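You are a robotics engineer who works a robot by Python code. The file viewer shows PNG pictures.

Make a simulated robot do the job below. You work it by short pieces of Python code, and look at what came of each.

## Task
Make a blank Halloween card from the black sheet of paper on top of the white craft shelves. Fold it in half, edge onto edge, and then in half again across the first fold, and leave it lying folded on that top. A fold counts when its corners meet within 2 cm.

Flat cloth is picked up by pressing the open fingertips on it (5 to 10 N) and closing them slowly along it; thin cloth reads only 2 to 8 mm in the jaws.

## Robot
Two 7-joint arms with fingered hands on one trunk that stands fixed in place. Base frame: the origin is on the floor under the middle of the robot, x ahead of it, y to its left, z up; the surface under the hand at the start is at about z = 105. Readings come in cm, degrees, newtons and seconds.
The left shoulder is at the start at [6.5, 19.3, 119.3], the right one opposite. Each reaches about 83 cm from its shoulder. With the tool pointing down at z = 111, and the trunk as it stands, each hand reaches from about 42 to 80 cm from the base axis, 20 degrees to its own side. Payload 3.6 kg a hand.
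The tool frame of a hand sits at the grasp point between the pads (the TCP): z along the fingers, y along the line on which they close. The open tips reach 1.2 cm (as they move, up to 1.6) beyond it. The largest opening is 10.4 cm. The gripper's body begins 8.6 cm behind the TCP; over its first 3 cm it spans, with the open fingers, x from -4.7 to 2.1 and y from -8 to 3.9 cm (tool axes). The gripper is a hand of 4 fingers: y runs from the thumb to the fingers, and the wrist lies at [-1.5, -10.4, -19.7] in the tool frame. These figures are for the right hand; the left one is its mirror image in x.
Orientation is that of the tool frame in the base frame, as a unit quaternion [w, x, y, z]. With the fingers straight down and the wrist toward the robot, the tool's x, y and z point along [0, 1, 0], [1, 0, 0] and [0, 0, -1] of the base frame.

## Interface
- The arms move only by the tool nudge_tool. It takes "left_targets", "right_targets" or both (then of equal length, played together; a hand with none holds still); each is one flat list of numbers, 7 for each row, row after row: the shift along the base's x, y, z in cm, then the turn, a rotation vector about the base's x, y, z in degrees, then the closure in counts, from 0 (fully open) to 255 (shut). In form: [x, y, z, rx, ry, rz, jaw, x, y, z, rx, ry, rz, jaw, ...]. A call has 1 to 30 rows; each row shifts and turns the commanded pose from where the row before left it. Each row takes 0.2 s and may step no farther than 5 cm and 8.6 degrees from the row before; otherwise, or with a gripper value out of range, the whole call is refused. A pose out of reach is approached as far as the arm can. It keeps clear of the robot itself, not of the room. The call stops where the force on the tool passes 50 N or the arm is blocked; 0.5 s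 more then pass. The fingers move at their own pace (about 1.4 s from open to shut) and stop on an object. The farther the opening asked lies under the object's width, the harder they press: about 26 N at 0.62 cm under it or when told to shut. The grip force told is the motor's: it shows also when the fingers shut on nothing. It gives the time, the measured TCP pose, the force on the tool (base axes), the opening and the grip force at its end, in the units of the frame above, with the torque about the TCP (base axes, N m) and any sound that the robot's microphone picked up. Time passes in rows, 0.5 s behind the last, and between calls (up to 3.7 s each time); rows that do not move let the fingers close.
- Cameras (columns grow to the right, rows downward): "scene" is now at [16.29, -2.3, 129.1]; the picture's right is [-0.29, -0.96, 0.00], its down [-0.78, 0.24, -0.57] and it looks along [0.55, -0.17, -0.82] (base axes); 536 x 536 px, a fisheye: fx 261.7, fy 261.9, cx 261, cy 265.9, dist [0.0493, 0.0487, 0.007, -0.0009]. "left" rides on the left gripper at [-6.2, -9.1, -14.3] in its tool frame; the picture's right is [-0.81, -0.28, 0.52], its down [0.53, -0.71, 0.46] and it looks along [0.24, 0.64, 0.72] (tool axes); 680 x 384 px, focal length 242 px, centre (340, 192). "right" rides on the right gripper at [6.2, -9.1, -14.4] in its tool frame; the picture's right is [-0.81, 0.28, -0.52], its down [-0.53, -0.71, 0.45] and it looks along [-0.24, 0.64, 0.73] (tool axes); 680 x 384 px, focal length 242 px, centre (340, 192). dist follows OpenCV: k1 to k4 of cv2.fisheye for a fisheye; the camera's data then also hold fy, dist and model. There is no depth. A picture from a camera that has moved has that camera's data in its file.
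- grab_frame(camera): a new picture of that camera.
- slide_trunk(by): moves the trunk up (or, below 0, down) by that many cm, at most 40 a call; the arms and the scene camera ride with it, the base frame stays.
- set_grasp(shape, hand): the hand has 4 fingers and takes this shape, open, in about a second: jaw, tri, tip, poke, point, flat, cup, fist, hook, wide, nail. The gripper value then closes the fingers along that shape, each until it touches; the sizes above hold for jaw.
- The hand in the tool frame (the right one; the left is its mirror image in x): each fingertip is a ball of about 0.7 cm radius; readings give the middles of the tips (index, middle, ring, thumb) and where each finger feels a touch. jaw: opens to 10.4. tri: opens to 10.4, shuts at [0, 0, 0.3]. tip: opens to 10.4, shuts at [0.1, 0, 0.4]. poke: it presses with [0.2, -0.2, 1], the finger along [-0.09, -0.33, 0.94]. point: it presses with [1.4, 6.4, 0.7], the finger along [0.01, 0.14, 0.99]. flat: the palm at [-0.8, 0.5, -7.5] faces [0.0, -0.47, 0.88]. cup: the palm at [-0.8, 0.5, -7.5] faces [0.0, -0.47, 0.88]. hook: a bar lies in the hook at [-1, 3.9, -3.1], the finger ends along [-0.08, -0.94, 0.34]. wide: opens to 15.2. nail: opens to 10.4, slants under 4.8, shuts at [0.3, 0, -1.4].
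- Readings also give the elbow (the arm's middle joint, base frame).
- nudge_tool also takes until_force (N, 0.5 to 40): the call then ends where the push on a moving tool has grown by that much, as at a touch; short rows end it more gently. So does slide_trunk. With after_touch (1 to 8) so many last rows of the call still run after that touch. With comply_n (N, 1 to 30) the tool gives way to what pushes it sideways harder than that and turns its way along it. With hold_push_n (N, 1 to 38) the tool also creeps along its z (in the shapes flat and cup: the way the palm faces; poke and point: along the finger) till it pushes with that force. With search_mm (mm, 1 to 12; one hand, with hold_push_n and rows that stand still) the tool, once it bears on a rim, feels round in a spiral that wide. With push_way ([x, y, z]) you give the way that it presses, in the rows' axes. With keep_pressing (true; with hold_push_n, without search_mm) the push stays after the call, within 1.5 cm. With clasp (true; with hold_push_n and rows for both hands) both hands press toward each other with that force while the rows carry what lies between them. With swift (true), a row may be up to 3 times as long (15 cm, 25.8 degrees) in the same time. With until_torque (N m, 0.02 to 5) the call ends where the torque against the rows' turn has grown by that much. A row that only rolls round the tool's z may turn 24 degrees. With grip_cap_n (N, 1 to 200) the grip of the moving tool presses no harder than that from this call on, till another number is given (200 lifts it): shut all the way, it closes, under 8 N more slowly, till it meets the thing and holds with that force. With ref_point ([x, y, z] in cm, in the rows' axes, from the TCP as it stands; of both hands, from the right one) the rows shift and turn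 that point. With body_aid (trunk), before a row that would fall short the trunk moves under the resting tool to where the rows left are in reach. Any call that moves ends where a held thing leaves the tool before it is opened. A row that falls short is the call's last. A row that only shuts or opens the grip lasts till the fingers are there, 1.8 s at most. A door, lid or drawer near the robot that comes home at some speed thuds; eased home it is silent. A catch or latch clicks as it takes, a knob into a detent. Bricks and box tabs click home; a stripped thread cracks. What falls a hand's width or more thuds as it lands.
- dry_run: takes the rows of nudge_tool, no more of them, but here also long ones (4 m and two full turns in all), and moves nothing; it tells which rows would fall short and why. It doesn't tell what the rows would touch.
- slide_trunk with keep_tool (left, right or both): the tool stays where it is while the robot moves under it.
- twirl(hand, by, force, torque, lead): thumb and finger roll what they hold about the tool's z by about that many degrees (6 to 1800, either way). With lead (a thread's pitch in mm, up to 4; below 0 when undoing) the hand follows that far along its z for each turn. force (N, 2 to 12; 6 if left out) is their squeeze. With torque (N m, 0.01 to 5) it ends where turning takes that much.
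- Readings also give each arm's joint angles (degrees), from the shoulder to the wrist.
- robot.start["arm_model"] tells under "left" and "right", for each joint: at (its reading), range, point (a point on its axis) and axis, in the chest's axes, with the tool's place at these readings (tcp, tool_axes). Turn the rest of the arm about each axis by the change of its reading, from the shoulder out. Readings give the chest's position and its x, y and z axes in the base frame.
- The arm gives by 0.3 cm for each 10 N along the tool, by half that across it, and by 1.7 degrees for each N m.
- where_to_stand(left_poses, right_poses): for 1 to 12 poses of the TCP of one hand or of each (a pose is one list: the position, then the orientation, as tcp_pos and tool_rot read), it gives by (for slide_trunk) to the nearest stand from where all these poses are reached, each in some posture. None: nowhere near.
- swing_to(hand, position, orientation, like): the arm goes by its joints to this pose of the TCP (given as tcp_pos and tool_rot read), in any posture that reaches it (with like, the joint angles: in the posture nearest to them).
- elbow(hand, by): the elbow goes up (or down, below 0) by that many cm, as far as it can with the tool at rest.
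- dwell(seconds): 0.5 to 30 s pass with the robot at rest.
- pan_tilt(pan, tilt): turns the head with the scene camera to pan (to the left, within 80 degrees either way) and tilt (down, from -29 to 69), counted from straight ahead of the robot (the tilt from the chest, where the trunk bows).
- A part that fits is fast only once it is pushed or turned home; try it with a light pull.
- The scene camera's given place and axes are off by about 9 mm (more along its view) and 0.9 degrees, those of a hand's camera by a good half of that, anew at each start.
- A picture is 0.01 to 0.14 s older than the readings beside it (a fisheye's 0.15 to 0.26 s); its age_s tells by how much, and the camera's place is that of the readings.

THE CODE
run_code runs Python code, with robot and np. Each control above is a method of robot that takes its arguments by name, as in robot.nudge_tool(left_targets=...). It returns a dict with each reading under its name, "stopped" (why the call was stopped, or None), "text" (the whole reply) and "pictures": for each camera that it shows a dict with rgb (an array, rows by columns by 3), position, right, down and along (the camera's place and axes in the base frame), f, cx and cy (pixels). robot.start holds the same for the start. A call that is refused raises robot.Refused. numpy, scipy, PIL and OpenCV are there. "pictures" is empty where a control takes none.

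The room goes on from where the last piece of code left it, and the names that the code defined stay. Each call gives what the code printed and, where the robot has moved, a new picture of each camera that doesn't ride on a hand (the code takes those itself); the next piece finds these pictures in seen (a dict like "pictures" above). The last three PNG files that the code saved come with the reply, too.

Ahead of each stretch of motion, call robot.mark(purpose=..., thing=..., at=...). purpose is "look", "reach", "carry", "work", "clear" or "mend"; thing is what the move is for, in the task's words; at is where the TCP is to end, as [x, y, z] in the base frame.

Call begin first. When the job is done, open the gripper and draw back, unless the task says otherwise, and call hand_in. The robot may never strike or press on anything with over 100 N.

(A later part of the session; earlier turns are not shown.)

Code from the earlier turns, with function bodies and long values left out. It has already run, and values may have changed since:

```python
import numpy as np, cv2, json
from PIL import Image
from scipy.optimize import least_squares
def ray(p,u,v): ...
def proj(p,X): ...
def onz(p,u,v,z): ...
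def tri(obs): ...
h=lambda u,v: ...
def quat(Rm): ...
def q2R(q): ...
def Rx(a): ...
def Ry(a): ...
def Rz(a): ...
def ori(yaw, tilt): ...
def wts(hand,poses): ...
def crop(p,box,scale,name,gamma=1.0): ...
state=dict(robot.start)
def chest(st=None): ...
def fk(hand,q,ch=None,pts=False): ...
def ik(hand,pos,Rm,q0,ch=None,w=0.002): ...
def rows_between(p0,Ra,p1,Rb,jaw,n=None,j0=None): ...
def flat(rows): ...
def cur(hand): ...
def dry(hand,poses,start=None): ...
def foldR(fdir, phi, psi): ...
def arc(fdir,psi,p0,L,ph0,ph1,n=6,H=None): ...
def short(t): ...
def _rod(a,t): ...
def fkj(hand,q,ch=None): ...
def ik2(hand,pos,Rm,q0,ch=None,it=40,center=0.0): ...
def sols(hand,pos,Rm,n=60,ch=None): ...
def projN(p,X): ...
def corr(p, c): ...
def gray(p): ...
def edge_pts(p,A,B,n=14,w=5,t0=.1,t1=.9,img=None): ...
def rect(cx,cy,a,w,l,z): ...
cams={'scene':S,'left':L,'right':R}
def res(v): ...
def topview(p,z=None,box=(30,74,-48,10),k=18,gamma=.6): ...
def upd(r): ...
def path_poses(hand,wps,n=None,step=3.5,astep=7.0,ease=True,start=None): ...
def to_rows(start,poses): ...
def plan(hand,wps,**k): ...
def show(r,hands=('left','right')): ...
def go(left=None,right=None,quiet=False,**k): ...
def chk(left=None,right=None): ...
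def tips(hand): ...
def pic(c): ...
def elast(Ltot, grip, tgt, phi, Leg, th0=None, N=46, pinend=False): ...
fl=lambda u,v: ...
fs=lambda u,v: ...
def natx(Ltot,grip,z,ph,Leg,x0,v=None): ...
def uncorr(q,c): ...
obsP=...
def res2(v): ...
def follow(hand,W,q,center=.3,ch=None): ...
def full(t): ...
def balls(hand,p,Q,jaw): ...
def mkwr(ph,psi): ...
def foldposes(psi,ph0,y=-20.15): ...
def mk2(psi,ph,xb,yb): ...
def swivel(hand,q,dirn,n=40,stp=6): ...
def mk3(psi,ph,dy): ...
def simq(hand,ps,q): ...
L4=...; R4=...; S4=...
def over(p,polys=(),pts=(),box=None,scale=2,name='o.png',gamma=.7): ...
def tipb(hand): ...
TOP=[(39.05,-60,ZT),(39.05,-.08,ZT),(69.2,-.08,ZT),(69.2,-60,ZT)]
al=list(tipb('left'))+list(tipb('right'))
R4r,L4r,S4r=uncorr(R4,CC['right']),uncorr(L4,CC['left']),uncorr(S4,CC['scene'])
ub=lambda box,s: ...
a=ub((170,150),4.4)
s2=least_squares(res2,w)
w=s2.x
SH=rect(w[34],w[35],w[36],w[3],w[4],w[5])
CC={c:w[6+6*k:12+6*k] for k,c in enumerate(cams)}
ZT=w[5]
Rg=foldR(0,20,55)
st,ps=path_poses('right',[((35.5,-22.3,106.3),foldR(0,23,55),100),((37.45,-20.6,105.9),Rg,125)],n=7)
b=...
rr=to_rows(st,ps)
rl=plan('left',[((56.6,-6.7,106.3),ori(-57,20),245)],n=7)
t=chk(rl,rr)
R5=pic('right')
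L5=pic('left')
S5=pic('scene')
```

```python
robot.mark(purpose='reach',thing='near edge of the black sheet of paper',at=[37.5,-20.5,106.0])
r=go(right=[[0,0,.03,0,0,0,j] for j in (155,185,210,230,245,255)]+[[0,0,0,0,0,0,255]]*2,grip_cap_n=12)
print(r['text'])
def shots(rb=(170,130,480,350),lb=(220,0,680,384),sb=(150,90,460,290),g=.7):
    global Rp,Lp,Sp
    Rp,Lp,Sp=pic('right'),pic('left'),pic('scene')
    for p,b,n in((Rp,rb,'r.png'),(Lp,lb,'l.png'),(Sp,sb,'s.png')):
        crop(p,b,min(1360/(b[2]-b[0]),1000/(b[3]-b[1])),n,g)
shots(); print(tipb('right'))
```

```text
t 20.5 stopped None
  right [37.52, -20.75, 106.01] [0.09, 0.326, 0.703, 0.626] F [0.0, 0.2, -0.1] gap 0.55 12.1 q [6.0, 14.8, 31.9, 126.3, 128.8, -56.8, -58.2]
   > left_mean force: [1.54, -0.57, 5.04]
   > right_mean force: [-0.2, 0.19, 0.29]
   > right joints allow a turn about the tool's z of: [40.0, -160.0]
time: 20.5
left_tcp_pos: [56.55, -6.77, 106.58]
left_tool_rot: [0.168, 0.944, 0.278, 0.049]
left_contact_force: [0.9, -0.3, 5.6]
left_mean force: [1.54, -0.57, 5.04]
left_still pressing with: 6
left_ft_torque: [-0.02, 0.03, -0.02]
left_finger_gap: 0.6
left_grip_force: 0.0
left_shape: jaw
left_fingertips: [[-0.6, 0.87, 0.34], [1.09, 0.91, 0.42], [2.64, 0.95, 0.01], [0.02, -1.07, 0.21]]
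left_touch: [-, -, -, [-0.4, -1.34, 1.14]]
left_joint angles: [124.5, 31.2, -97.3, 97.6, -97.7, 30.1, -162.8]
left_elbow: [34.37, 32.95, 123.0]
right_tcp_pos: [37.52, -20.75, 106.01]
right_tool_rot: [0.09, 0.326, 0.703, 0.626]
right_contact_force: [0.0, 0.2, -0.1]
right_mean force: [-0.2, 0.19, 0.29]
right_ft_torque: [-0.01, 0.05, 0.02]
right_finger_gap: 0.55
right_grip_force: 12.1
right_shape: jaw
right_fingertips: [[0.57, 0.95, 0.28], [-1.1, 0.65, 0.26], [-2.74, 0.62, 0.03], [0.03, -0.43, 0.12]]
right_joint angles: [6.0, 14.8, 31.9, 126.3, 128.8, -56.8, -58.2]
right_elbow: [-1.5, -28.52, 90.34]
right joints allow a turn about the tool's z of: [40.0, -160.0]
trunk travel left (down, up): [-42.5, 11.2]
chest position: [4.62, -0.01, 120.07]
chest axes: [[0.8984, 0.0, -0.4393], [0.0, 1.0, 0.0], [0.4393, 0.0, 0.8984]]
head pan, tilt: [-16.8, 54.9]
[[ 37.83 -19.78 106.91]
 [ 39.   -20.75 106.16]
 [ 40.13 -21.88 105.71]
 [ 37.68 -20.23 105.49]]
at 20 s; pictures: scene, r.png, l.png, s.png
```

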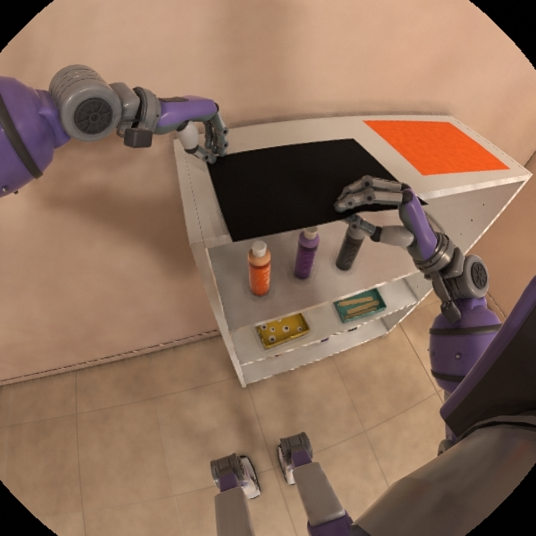

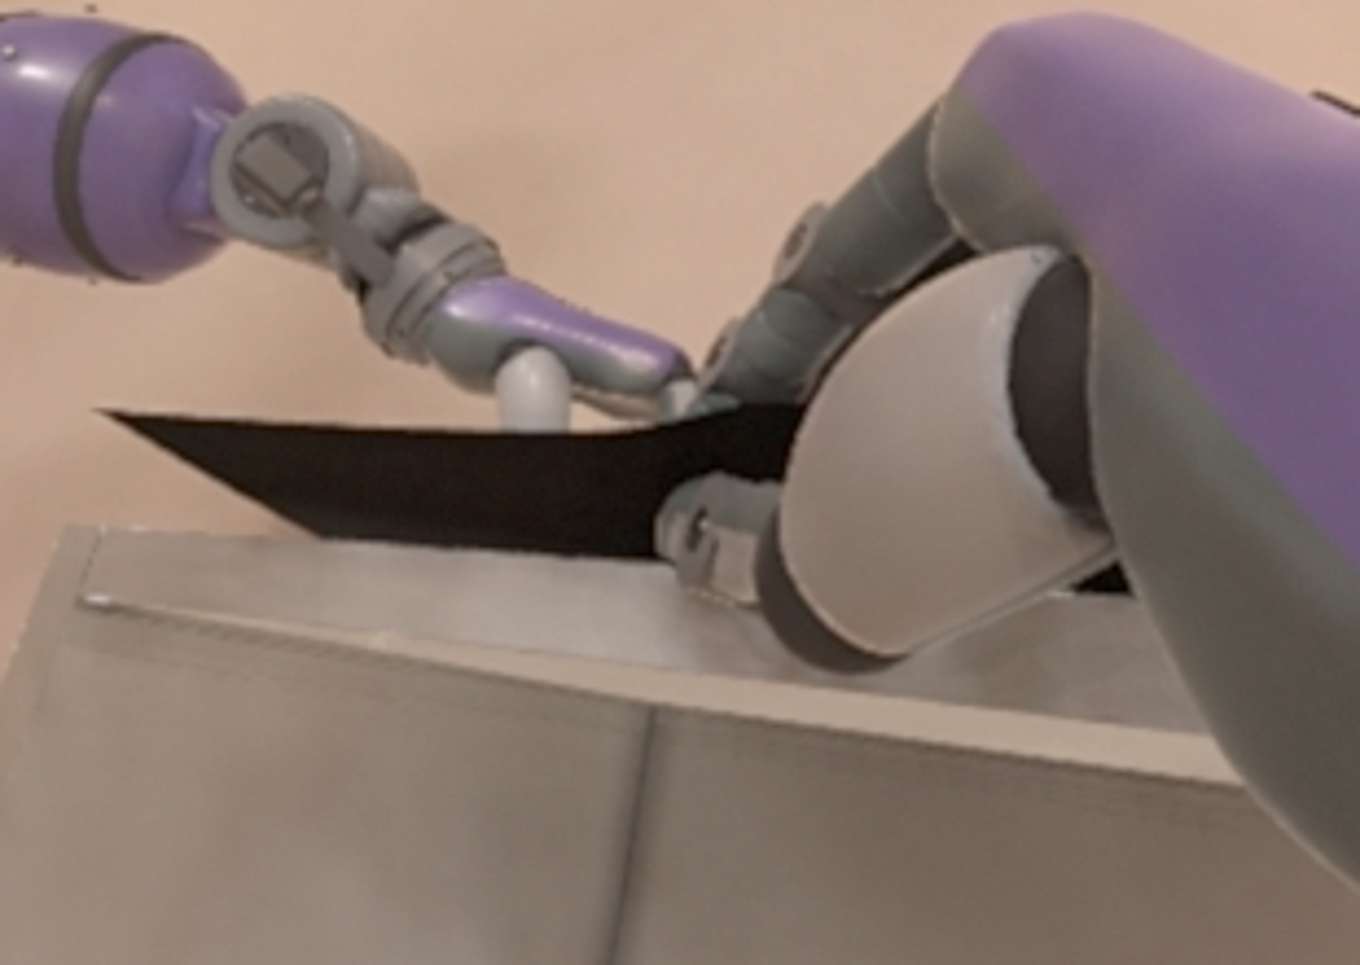

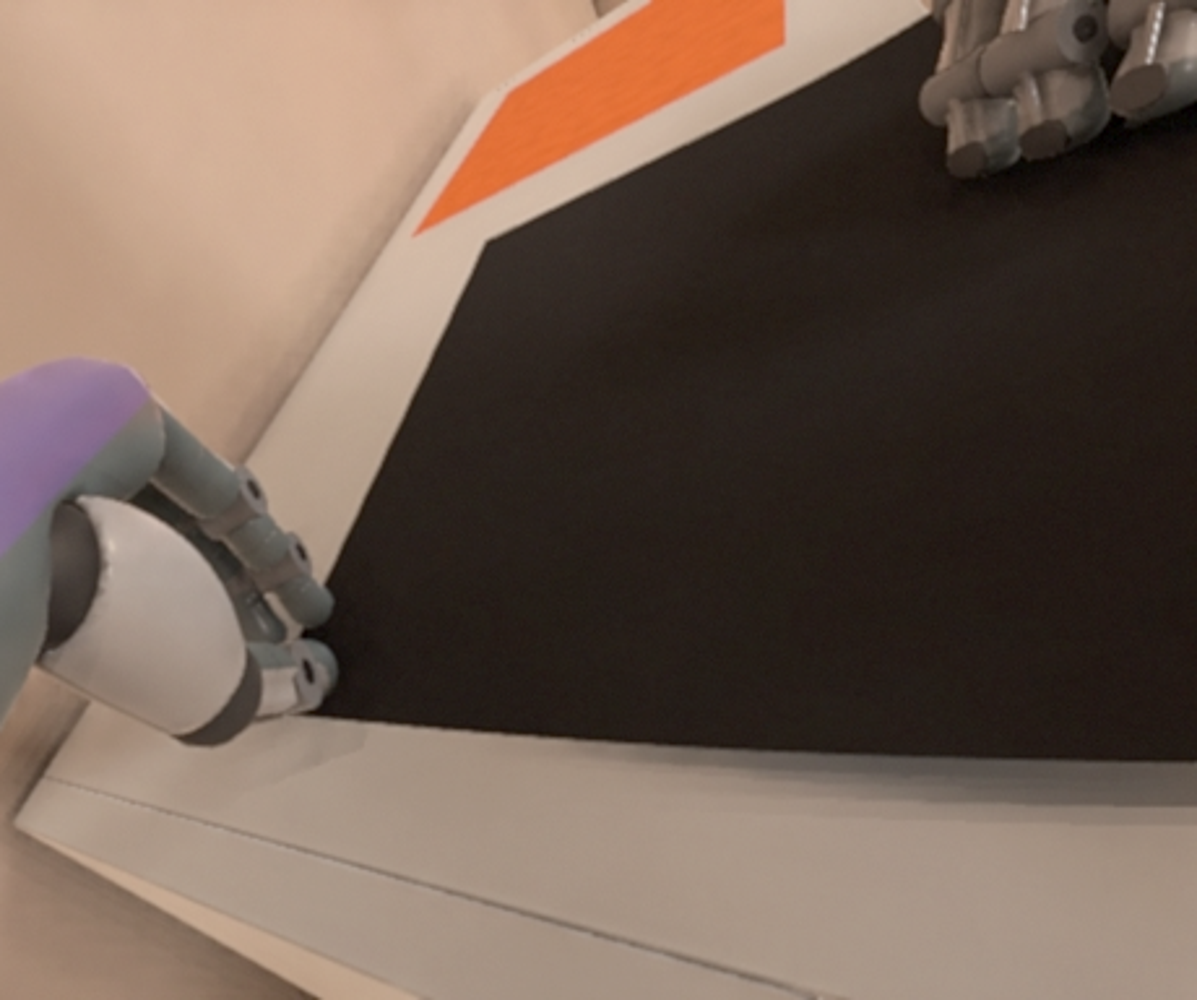

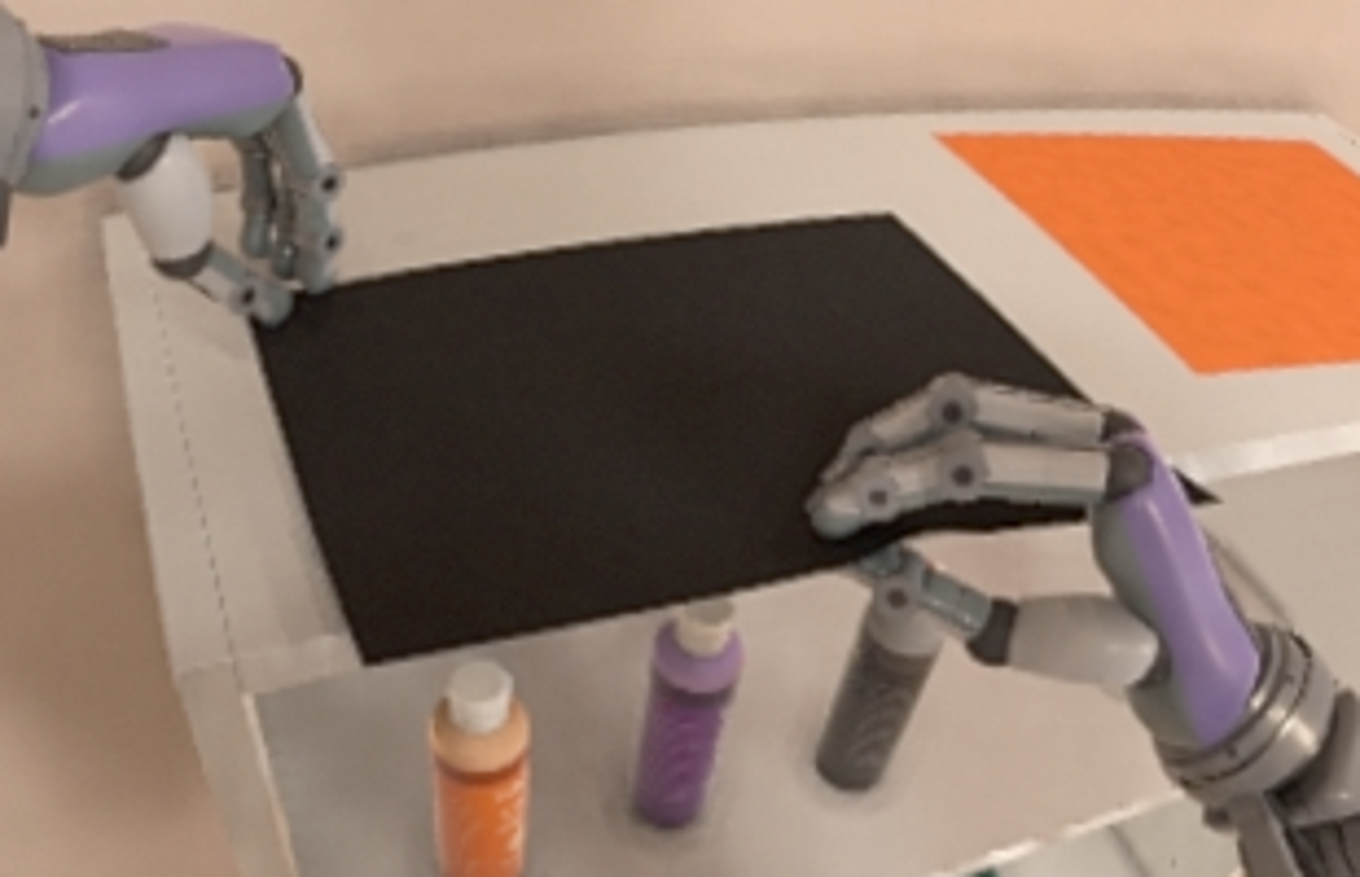

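```python
PPt=np.array([0,.2,.7]); p,Q=cur('right'); PP=p+Q@PPt; print(PP)
XF=58.23; YM=PP[1]
def fp(x,z,ph,psi=55,y=None,jaw=255):
    Q=foldR(0,ph,psi); return (np.array([XF+x,YM if y is None else y,ZT+z])-Q@PPt,Q,jaw)
arc1=[(-19.6,3.4,40),(-18,6,62),(-15.3,8.4,86),(-12,9.5,110),(-9.2,8.6,130),(-7.2,6.3,142)]
v=None
for x,z,ph in arc1+[(-4.5,4.2,145),(-2.5,3.2,145),(-2.5,2.4,145)]:
    v,X,Z,Fx,Nn,km=elast(22.86,2.5,(x,z),ph,7,v); print(x,z,ph,'ratio %.2f rmin %.1f'%(Fx/Nn,1/km))
st,ps=path_poses('right',[fp(*a) for a in arc1],n=24)
rr=to_rows(st,ps); print(np.abs(np.array(rr)).max(0))
t=chk(right=to_rows(st,ps+[fp(-4.5,4.2,145),fp(-2.5,3.2,145),fp(-2.5,2.4,145)])); print(t)
q=np.array(state['right_joint angles'])
for p_,Q_,j in ps[::3]+ps[-1:]+[fp(-2.5,2.6,145)]:
    q,e,P=ik2('right',p_,Q_,q); print(p_,q.round(),round(e,1),P[3],P[5])
```

```text
[ 37.96 -20.17 106.06]
-19.6 3.4 40 ratio -0.81 rmin 12.7
-18 6 62 ratio 0.23 rmin 9.2
-15.3 8.4 86 ratio 0.40 rmin 6.5
-12 9.5 110 ratio 0.41 rmin 4.7
-9.2 8.6 130 ratio 0.33 rmin 3.2
-7.2 6.3 142 ratio 0.17 rmin 2.1
-4.5 4.2 145 ratio -0.02 rmin 1.7
-2.5 3.2 145 ratio -0.10 rmin 1.6
-2.5 2.4 145 ratio -0.16 rmin 1.5
[  0.87   0.     0.82   0.02   6.08   0.07 255.  ]
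every row is in reach
right fingertips at the last pose, as now bent (base frame): [[56.7, -20.1, 107.0], [55.5, -21.0, 106.4], [54.5, -22.2, 105.8], [55.6, -20.5, 108.0]]
[ 37.58 -20.75 106.37] [  5.  17.  32. 128. 127. -54. -53.] 0.0 [ -1.81 -30.03  90.93] [ 24.23 -37.84 100.86]
[ 38.01 -20.75 107.8 ] [  0.  29.  33. 134. 121. -42. -34.] 0.0 [ -2.88 -35.61  94.11] [ 23.73 -37.78 105.29]
[ 38.95 -20.75 109.74] [ -7.  48.  37. 138. 112. -31.  -5.] 0.0 [ -2.14 -43.67 101.48] [ 24.5  -37.77 111.14]
[ 40.58 -20.75 111.86] [-15.  68.  47. 136. 107. -30.  27.] 0.0 [  1.48 -48.94 110.39] [ 27.21 -37.77 117.52]
[ 42.86 -20.75 113.64] [-16.  83.  54. 128. 112. -40.  44.] 0.0 [  6.71 -50.53 116.96] [ 31.93 -37.77 123.19]
[ 45.44 -20.75 114.64] [-17.  98.  54. 115. 125. -50.  49.] 0.0 [ 12.04 -49.9  122.73] [ 37.96 -37.77 127.08]
[ 47.81 -20.75 114.39] [-21. 110.  53. 100. 137. -59.  50.] 0.0 [ 17.   -47.78 126.76] [ 44.11 -37.77 128.43]
[ 49.96 -20.75 113.11] [-27. 120.  52.  86. 147. -69.  49.] 0.0 [ 21.67 -45.03 128.45] [ 49.68 -37.77 127.63]
[ 51.22 -20.75 111.48] [-32. 126.  52.  78. 151. -74.  48.] 0.0 [ 24.41 -43.25 128.3 ] [ 52.73 -37.77 125.91]
[ 55.94 -20.75 107.77] [-43. 136.  53.  59. 156. -79.  42.] 0.0 [ 29.58 -39.22 126.09] [ 58.21 -37.77 122.1 ]
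at 20 s; pictures: scene
```

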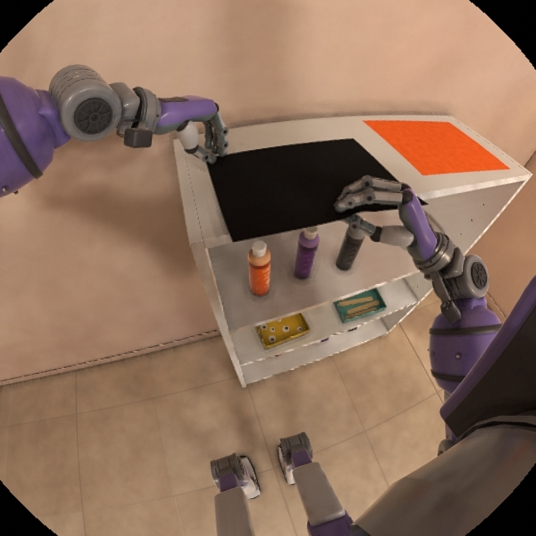

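```python
arc1[0]=(-19.35,3.4,40)
st,ps=path_poses('right',[fp(*a) for a in arc1],n=24)
robot.mark(purpose='work',thing='black sheet of paper, first fold',at=[55.9,-20.7,108.2])
r=go(right=to_rows(st,ps))
show(r,['left'])
shots(rb=(0,0,680,384),lb=(220,0,680,384),sb=(150,60,460,270))
```

```text
t 25.8 stopped None
  right [51.34, -20.55, 111.48] [-0.567, 0.707, 0.422, 0.018] F [-0.2, 1.3, -0.2] gap 0.57 11.7 q [-33.4, 125.6, 53.1, 78.1, 149.8, -73.4, 48.6]
   > right joints allow a turn about the tool's z of: [60.0, -50.0]
t 25.8 stopped None
  left [56.61, -6.76, 106.56] [0.167, 0.945, 0.278, 0.049] F [1.1, -0.6, 4.9] gap 0.61 0.1 q [124.1, 31.2, -97.5, 97.6, -98.0, 29.9, -162.6]
   > right joints allow a turn about the tool's z of: [60.0, -50.0]
at 26 s; pictures: scene, r.png, l.png, s.png
```

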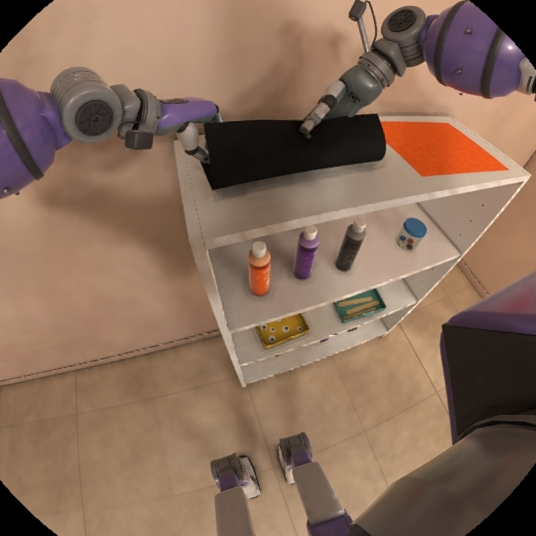

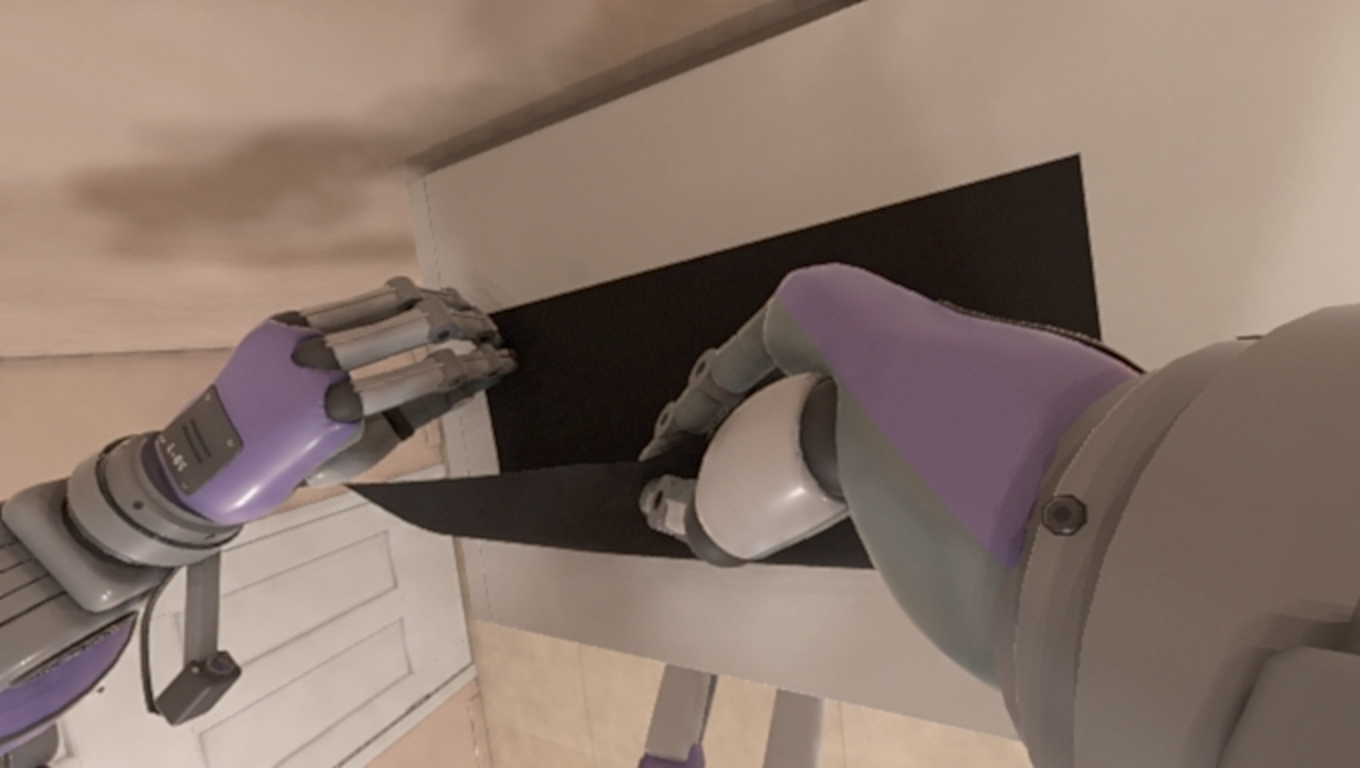

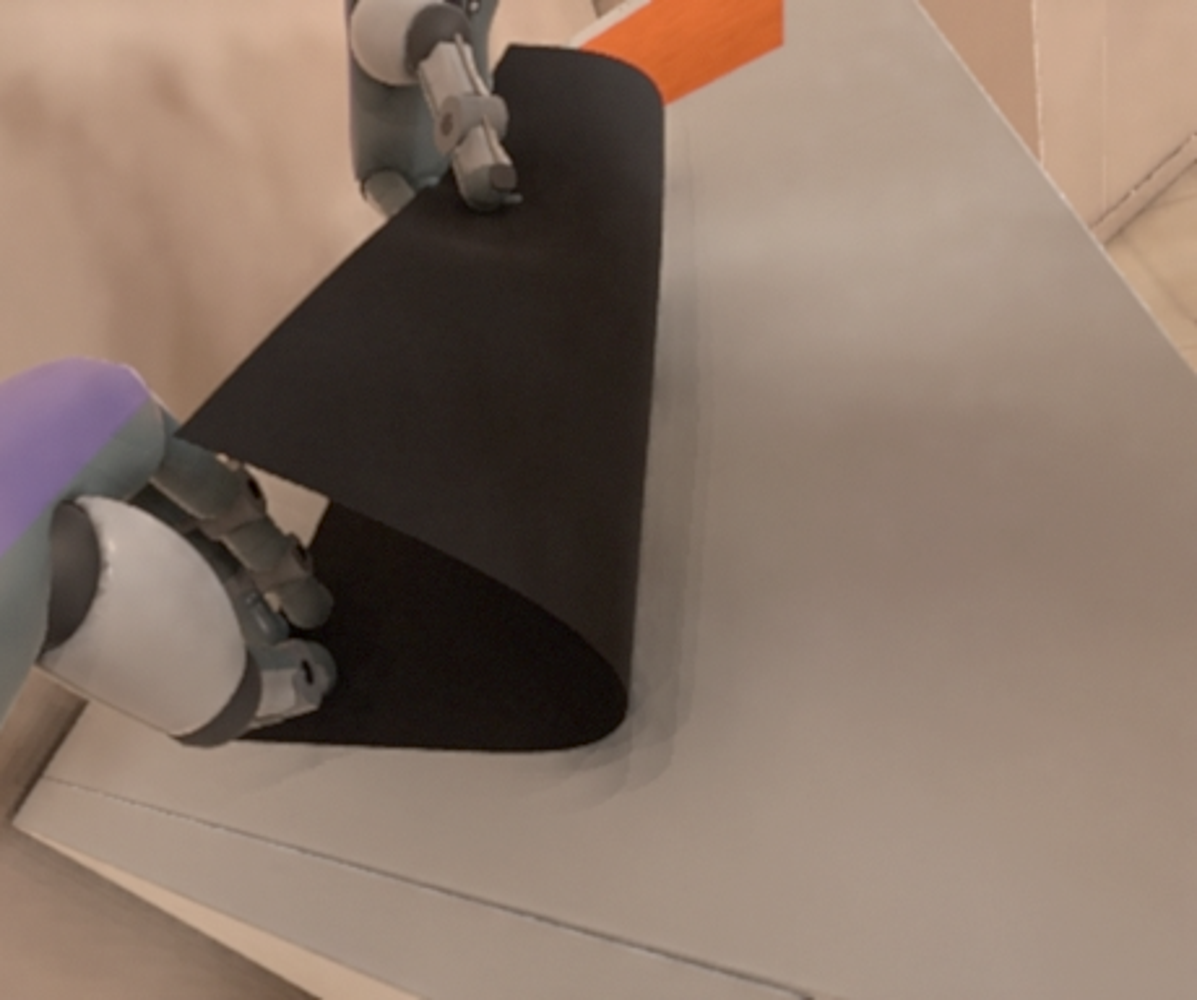

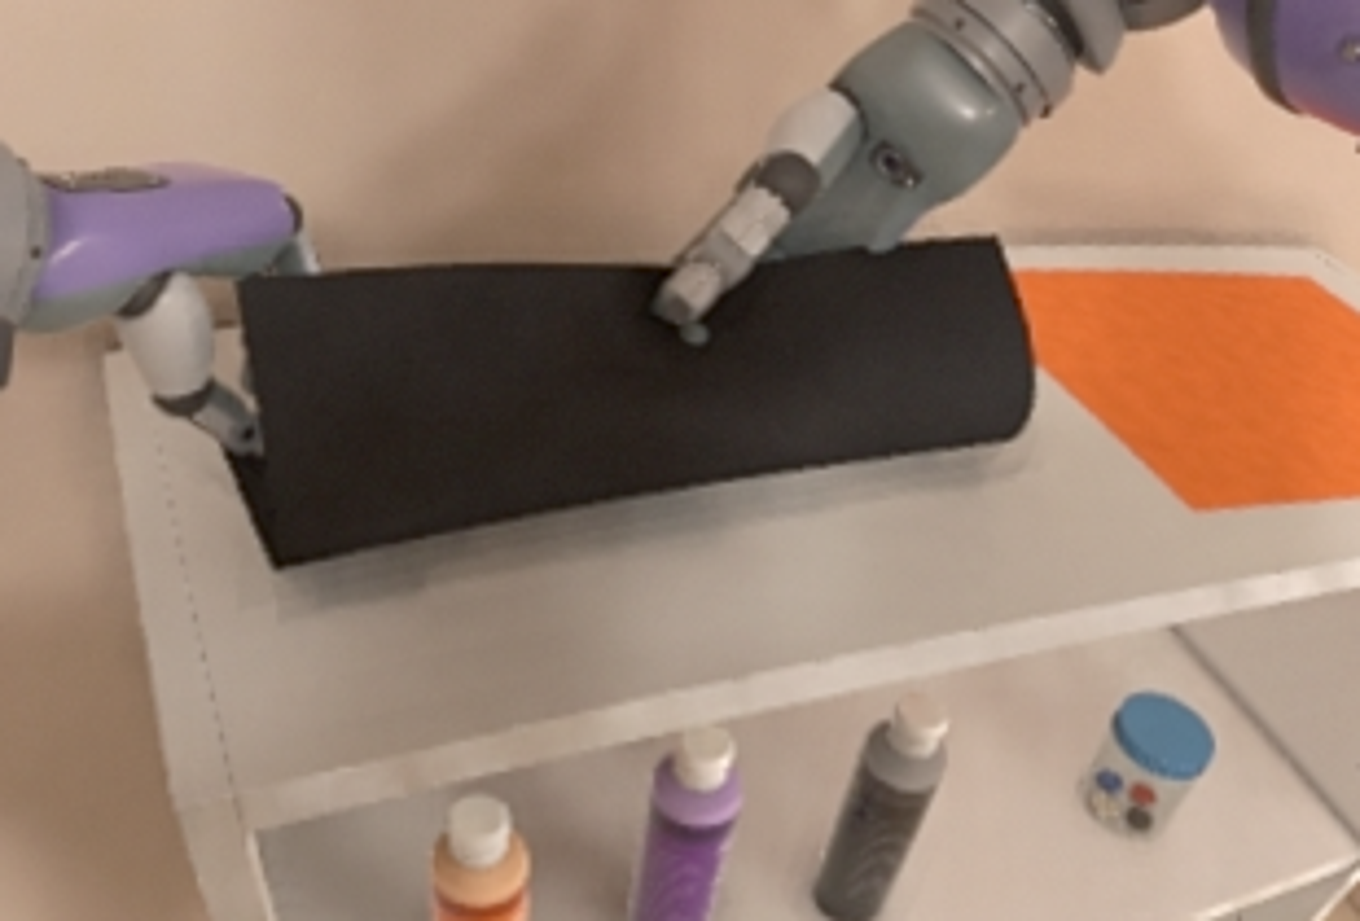

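```python
def UB(b): return ub(b[:2],min(1360/(b[2]-b[0]),1000/(b[3]-b[1])))
a,b,c=UB((0,0,680,384)),UB((220,0,680,384)),UB((150,60,460,270))
print('base FR',onz(Rp,*a(1080,153),ZT),'far edge pt',onz(Rp,*a(497,313),ZT),'right edge',onz(Rp,*a(1100,335),ZT),'left edge',onz(Rp,*a(500,470),ZT),'top FL',onz(Rp,*a(407,181),ZT))
print('flap L',tri([(Rp,*a(343,484)),(Lp,*b(175,433)),(Sp,*c(238,277))]))
print('flap R',tri([(Lp,*b(510,45)),(Sp,*c(998,236))]))
print('base left edge',onz(Lp,*b(260,741),ZT),onz(Lp,*b(480,750),ZT))
p,Q=cur('right'); print(p+Q@PPt,tipb('right'),state['right_fingertips'])
v,X,Z,Fx,Nn,km=elast(22.86,2.5,(-7.0,6.3),142,7,None)
over(Lp,[[(XF+x,-4.93,ZT+z) for x,z in zip(X[::4],Z[::4])],SH+SH[:1]],[],(220,0,680,384),2.6,'l.png')
```

```text
base FR [ 61.29 -34.57 104.77] far edge pt [ 59.46  -6.15 104.77] right edge [ 54.93 -34.91 104.77] left edge [ 49.55  -4.41 104.77] top FL [ 68.91   0.13 104.77]
flap L (array([ 51.83,  -5.32, 114.51]), [0.1, 0.17, 0.12])
flap R (array([ 52.89, -35.75, 112.8 ]), [0.06, 0.06])
base left edge [ 58.13  -4.29 104.77] [ 51.01  -4.73 104.77]
[ 51.15 -19.98 111.07] [[ 51.94 -19.59 110.82]
 [ 50.74 -20.65 110.16]
 [ 49.76 -21.69 109.47]
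 [ 50.81 -20.03 111.61]] [[0.61, 0.89, 0.25], [-1.11, 0.67, 0.16], [-2.69, 0.61, 0.0], [0.03, -0.43, 0.12]]
at 26 s; pictures: l.png
```

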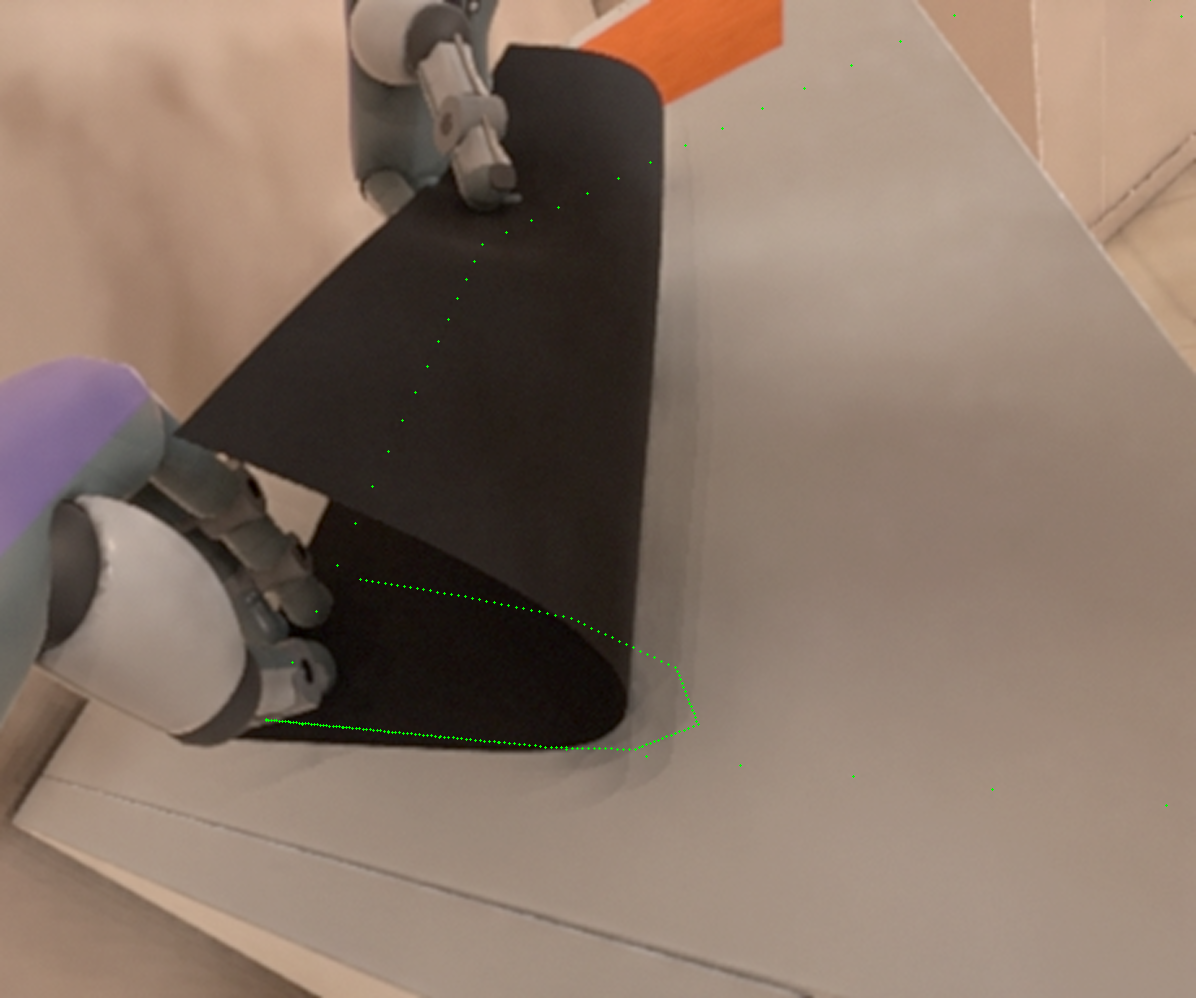

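```python
Rp=pic('right')
E1=edge_pts(Rp,(59.6,-8,ZT),(61.25,-34,ZT),n=12,w=8,t0=0,t1=1); print(np.array([onz(Rp,*u,ZT) for u in E1])[:,:2].T)
FD=3.65; MID=np.array([60.32,-19.36,ZT]); dF=Rz(FD)@[1,0,0]; dL=Rz(FD)@[0,1,0]
def fp2(x,z,ph,lat=0,psi=55,fd=None,jaw=255):
    Q=foldR(FD if fd is None else fd,ph,psi); return (MID+dF*x+dL*lat+[0,0,z]-Q@PPt,Q,jaw)
st,ps=path_poses('right',[fp2(-8.6,4.6,143,lat=.1,fd=1.5),fp2(-6.2,3.6,142,lat=.15),fp2(-2.9,3.1,140,lat=.2)],n=14)
rr=to_rows(st,ps)
stl,pl=path_poses('left',[((56.6,-5.6,107.6),ori(-56,19),240),((56.4,-0.5,109),ori(-52,15),215),((55.8,1.0,112.5),ori(-47,8),185)],n=9)
pl+=[pl[-1]]*5; rl=to_rows(stl,pl)
print(chk(rl,rr)); 
for (p,Q,j),(p2,Q2,j2) in zip(ps,pl): print(p+Q@PPt,'cam',p+Q@[6.2,-9.1,-14.4],'wrist',p+Q@[-1.5,-10.4,-19.7],'L',p2)
```

```text
[[ 59.71  59.85  60.    60.13  60.27  60.42  60.56  60.7   60.84  60.98  61.13  61.27]
 [ -7.99 -10.35 -12.72 -15.08 -17.45 -19.81 -22.17 -24.54 -26.9  -29.27 -31.63 -34.  ]]
every row is in reach
left fingertips at the last pose, as now bent (base frame): [[56.0, -0.1, 111.9], [57.2, 1.0, 111.9], [58.4, 2.1, 112.3], [55.1, 1.7, 111.8]]
right fingertips at the last pose, as now bent (base frame): [[58.3, -19.3, 107.8], [57.2, -20.5, 107.1], [56.3, -21.6, 106.5], [57.2, -19.9, 108.6]]
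[ 51.2  -19.94 110.64] cam [ 56.4  -28.68 126.44] wrist [ 53.09 -37.47 125.48] L [ 56.61  -6.12 107.23]
[ 51.33 -19.9  110.16] cam [ 56.65 -28.62 125.92] wrist [ 53.39 -37.42 124.97] L [ 56.59  -5.16 107.78]
[ 51.53 -19.85 109.68] cam [ 57.   -28.54 125.41] wrist [ 53.79 -37.37 124.47] L [ 56.56  -3.76 108.14]
[ 51.79 -19.8  109.3 ] cam [ 57.4  -28.46 125.  ] wrist [ 54.26 -37.31 124.07] L [ 56.51  -2.16 108.43]
[ 52.24 -19.75 108.99] cam [ 57.86 -28.36 124.72] wrist [ 54.8  -37.24 123.77] L [ 56.43  -0.82 108.8 ]
[ 52.86 -19.7  108.73] cam [ 58.49 -28.26 124.47] wrist [ 55.52 -37.16 123.51] L [ 56.32  -0.05 109.48]
[ 53.56 -19.65 108.51] cam [ 59.21 -28.16 124.28] wrist [ 56.32 -37.09 123.3 ] L [ 56.15   0.52 110.49]
[ 54.23 -19.6  108.35] cam [ 59.86 -28.07 124.14] wrist [ 57.05 -37.02 123.15] L [ 55.96   0.87 111.57]
[ 54.85 -19.55 108.21] cam [ 60.38 -28.02 124.04] wrist [ 57.58 -36.98 123.02] L [ 55.8   1.  112.5]
[ 55.46 -19.5  108.09] cam [ 60.88 -27.98 123.95] wrist [ 58.09 -36.94 122.91] L [ 55.8   1.  112.5]
[ 56.03 -19.45 107.99] cam [ 61.36 -27.94 123.88] wrist [ 58.57 -36.9  122.82] L [ 55.8   1.  112.5]
[ 56.56 -19.41 107.93] cam [ 61.8  -27.91 123.84] wrist [ 59.02 -36.86 122.77] L [ 55.8   1.  112.5]
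[ 57.03 -19.37 107.89] cam [ 62.19 -27.88 123.82] wrist [ 59.41 -36.83 122.73] L [ 55.8   1.  112.5]
[ 57.41 -19.35 107.87] cam [ 62.51 -27.85 123.83] wrist [ 59.74 -36.8  122.72] L [ 55.8   1.  112.5]
at 26 s; pictures: scene
```

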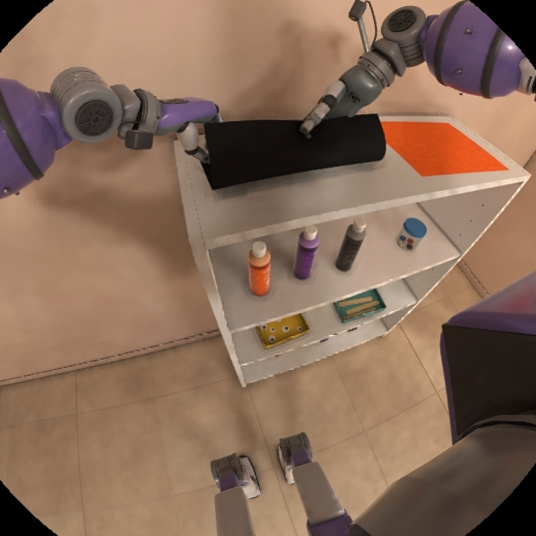

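```python
pl2=[(stl[0],stl[1],245)]*2+pl[:12]; rl=to_rows(stl,pl2)
robot.mark(purpose='work',thing='black sheet of paper, first fold',at=[float(x) for x in ps[-1][0]])
r=go(rl,rr)
shots(rb=(0,0,680,384),lb=(220,0,680,384),sb=(150,60,460,270))
```

```text
t 29.1 stopped None
  left [55.7, 0.89, 112.11] [0.064, 0.928, 0.366, 0.025] F [0.6, 0.2, -2.0] gap 2.74 0.1 q [134.3, 36.5, -96.3, 98.8, -88.3, 49.6, -160.3]
  right [57.65, -20.0, 108.41] [-0.56, 0.694, 0.453, 0.017] F [1.8, -1.4, 9.5] gap 0.16 6.9 q [-50.7, 137.2, 66.9, 54.2, 147.2, -80.4, 39.5]
   > left joints allow a turn about the tool's z of: [0.0, -160.0]
   > right joints allow a turn about the tool's z of: [20.0, -50.0]
at 29 s; pictures: scene, r.png, l.png, s.png
```

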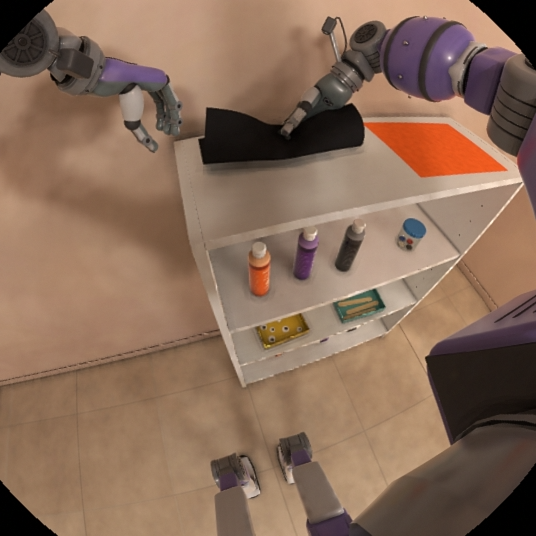

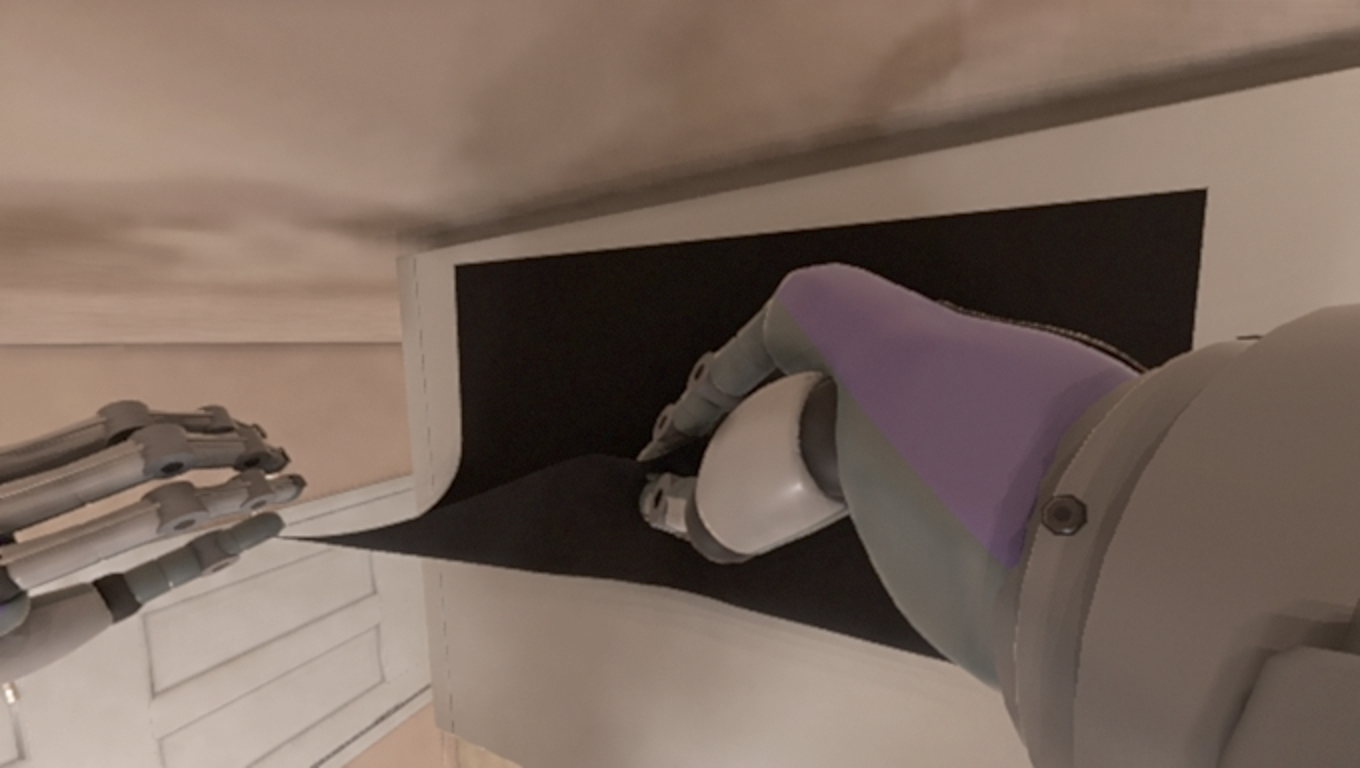

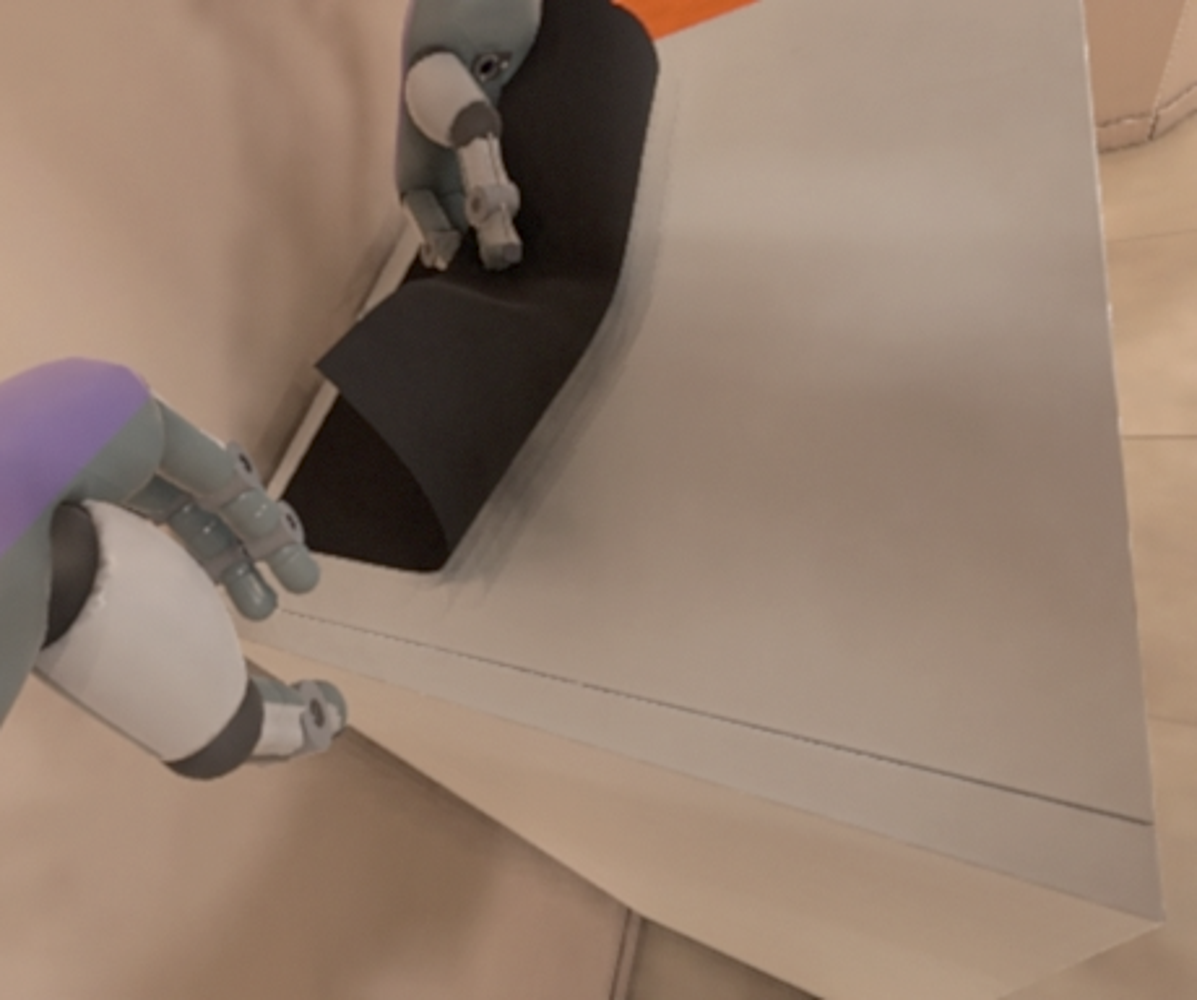

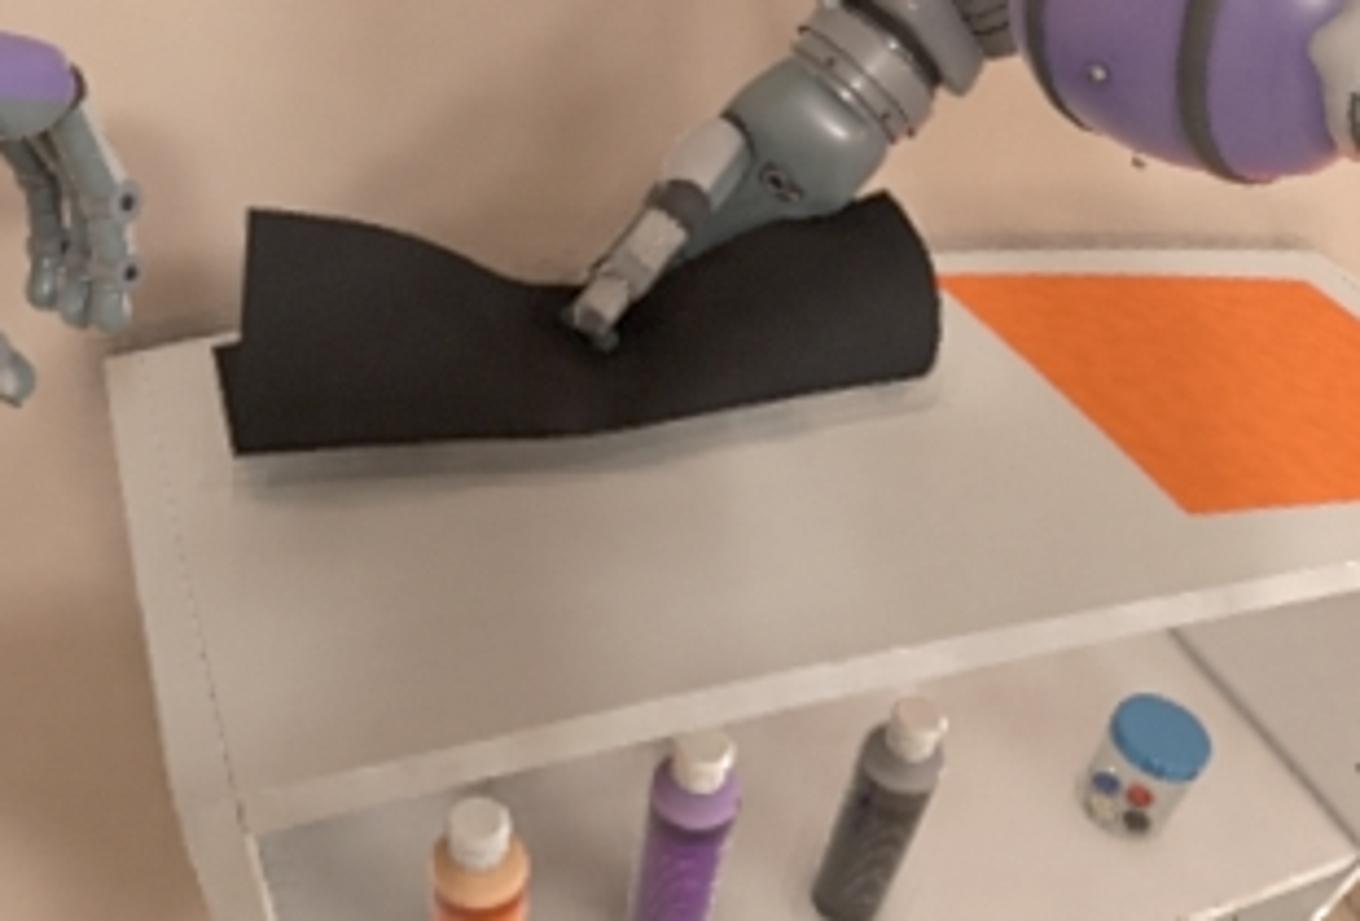

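```python
print(r['text'])
print('base FR',onz(Rp,*a(1207,188),ZT),'FL',onz(Rp,*a(455,265),ZT),'top FL',onz(Rp,*a(397,257),ZT),'scene FL',onz(Sp,*c(213,347),ZT))
print('flap L',tri([(Rp,*a(275,537)),(Lp,*b(315,366)),(Sp,*c(249,209))]))
p,Q=cur('right'); print(p+Q@PPt,tipb('right'))
print('loop left bottom',onz(Lp,*b(440,571),ZT+.5),onz(Sp,*c(235,455),ZT+1),'loop mid',onz(Sp,*c(590,435),ZT+1),'right',onz(Sp,*c(925,377),ZT+1))
for z in (111,113,115): print(z,onz(Sp,*c(886,192),z))
```

```text
time: 29.1
left_tcp_pos: [55.7, 0.89, 112.11]
left_tool_rot: [0.064, 0.928, 0.366, 0.025]
left_contact_force: [0.6, 0.2, -2.0]
left_ft_torque: [-0.03, 0.01, 0.0]
left_finger_gap: 2.74
left_grip_force: 0.1
left_shape: jaw
left_fingertips: [[-0.61, 2.07, 0.45], [1.1, 2.09, 0.38], [2.72, 2.25, 0.06], [0.09, -2.21, 0.27]]
left_joint angles: [134.3, 36.5, -96.3, 98.8, -88.3, 49.6, -160.3]
left_elbow: [31.95, 35.68, 128.2]
right_tcp_pos: [57.65, -20.0, 108.41]
right_tool_rot: [-0.56, 0.694, 0.453, 0.017]
right_contact_force: [1.8, -1.4, 9.5]
right_ft_torque: [-0.49, -0.23, 0.12]
right_finger_gap: 0.16
right_grip_force: 6.9
right_shape: jaw
right_fingertips: [[0.77, 0.78, 0.42], [-1.12, 0.73, 0.24], [-2.73, 0.19, 0.02], [-0.03, -0.48, 0.21]]
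right_touch: [-, -, [-3.44, 3.49, -3.25], -]
right_joint angles: [-50.7, 137.2, 66.9, 54.2, 147.2, -80.4, 39.5]
right_elbow: [30.61, -38.38, 124.4]
left joints allow a turn about the tool's z of: [0.0, -160.0]
right joints allow a turn about the tool's z of: [20.0, -50.0]
trunk travel left (down, up): [-42.5, 11.2]
chest position: [4.58, 0.09, 120.71]
chest axes: [[0.9022, -0.0001, -0.4314], [0.0, 1.0, -0.0002], [0.4314, 0.0002, 0.9022]]
head pan, tilt: [-16.8, 54.9]
base FR [ 66.31 -35.54 104.77] FL [ 67.78  -5.01 104.77] top FL [ 68.84  -0.03 104.77] scene FL [ 67.63  -5.16 104.77]
flap L (array([ 56.42,  -6.54, 115.16]), [0.26, 0.25, 0.03])
[ 57.44 -19.44 108.  ] [[ 58.16 -18.77 107.88]
 [ 57.1  -20.07 106.98]
 [ 55.91 -21.24 106.62]
 [ 56.98 -19.47 108.49]]
loop left bottom [ 56.33  -4.72 105.27] [ 55.83  -4.61 105.77] loop mid [ 52.58 -18.08 105.77] right [ 53.86 -34.75 105.77]
111 [ 62.46 -36.88 111.  ]
113 [ 57.53 -33.21 113.  ]
115 [ 52.59 -29.54 115.  ]
at 29 s; pictures: none, as the robot has not moved
```

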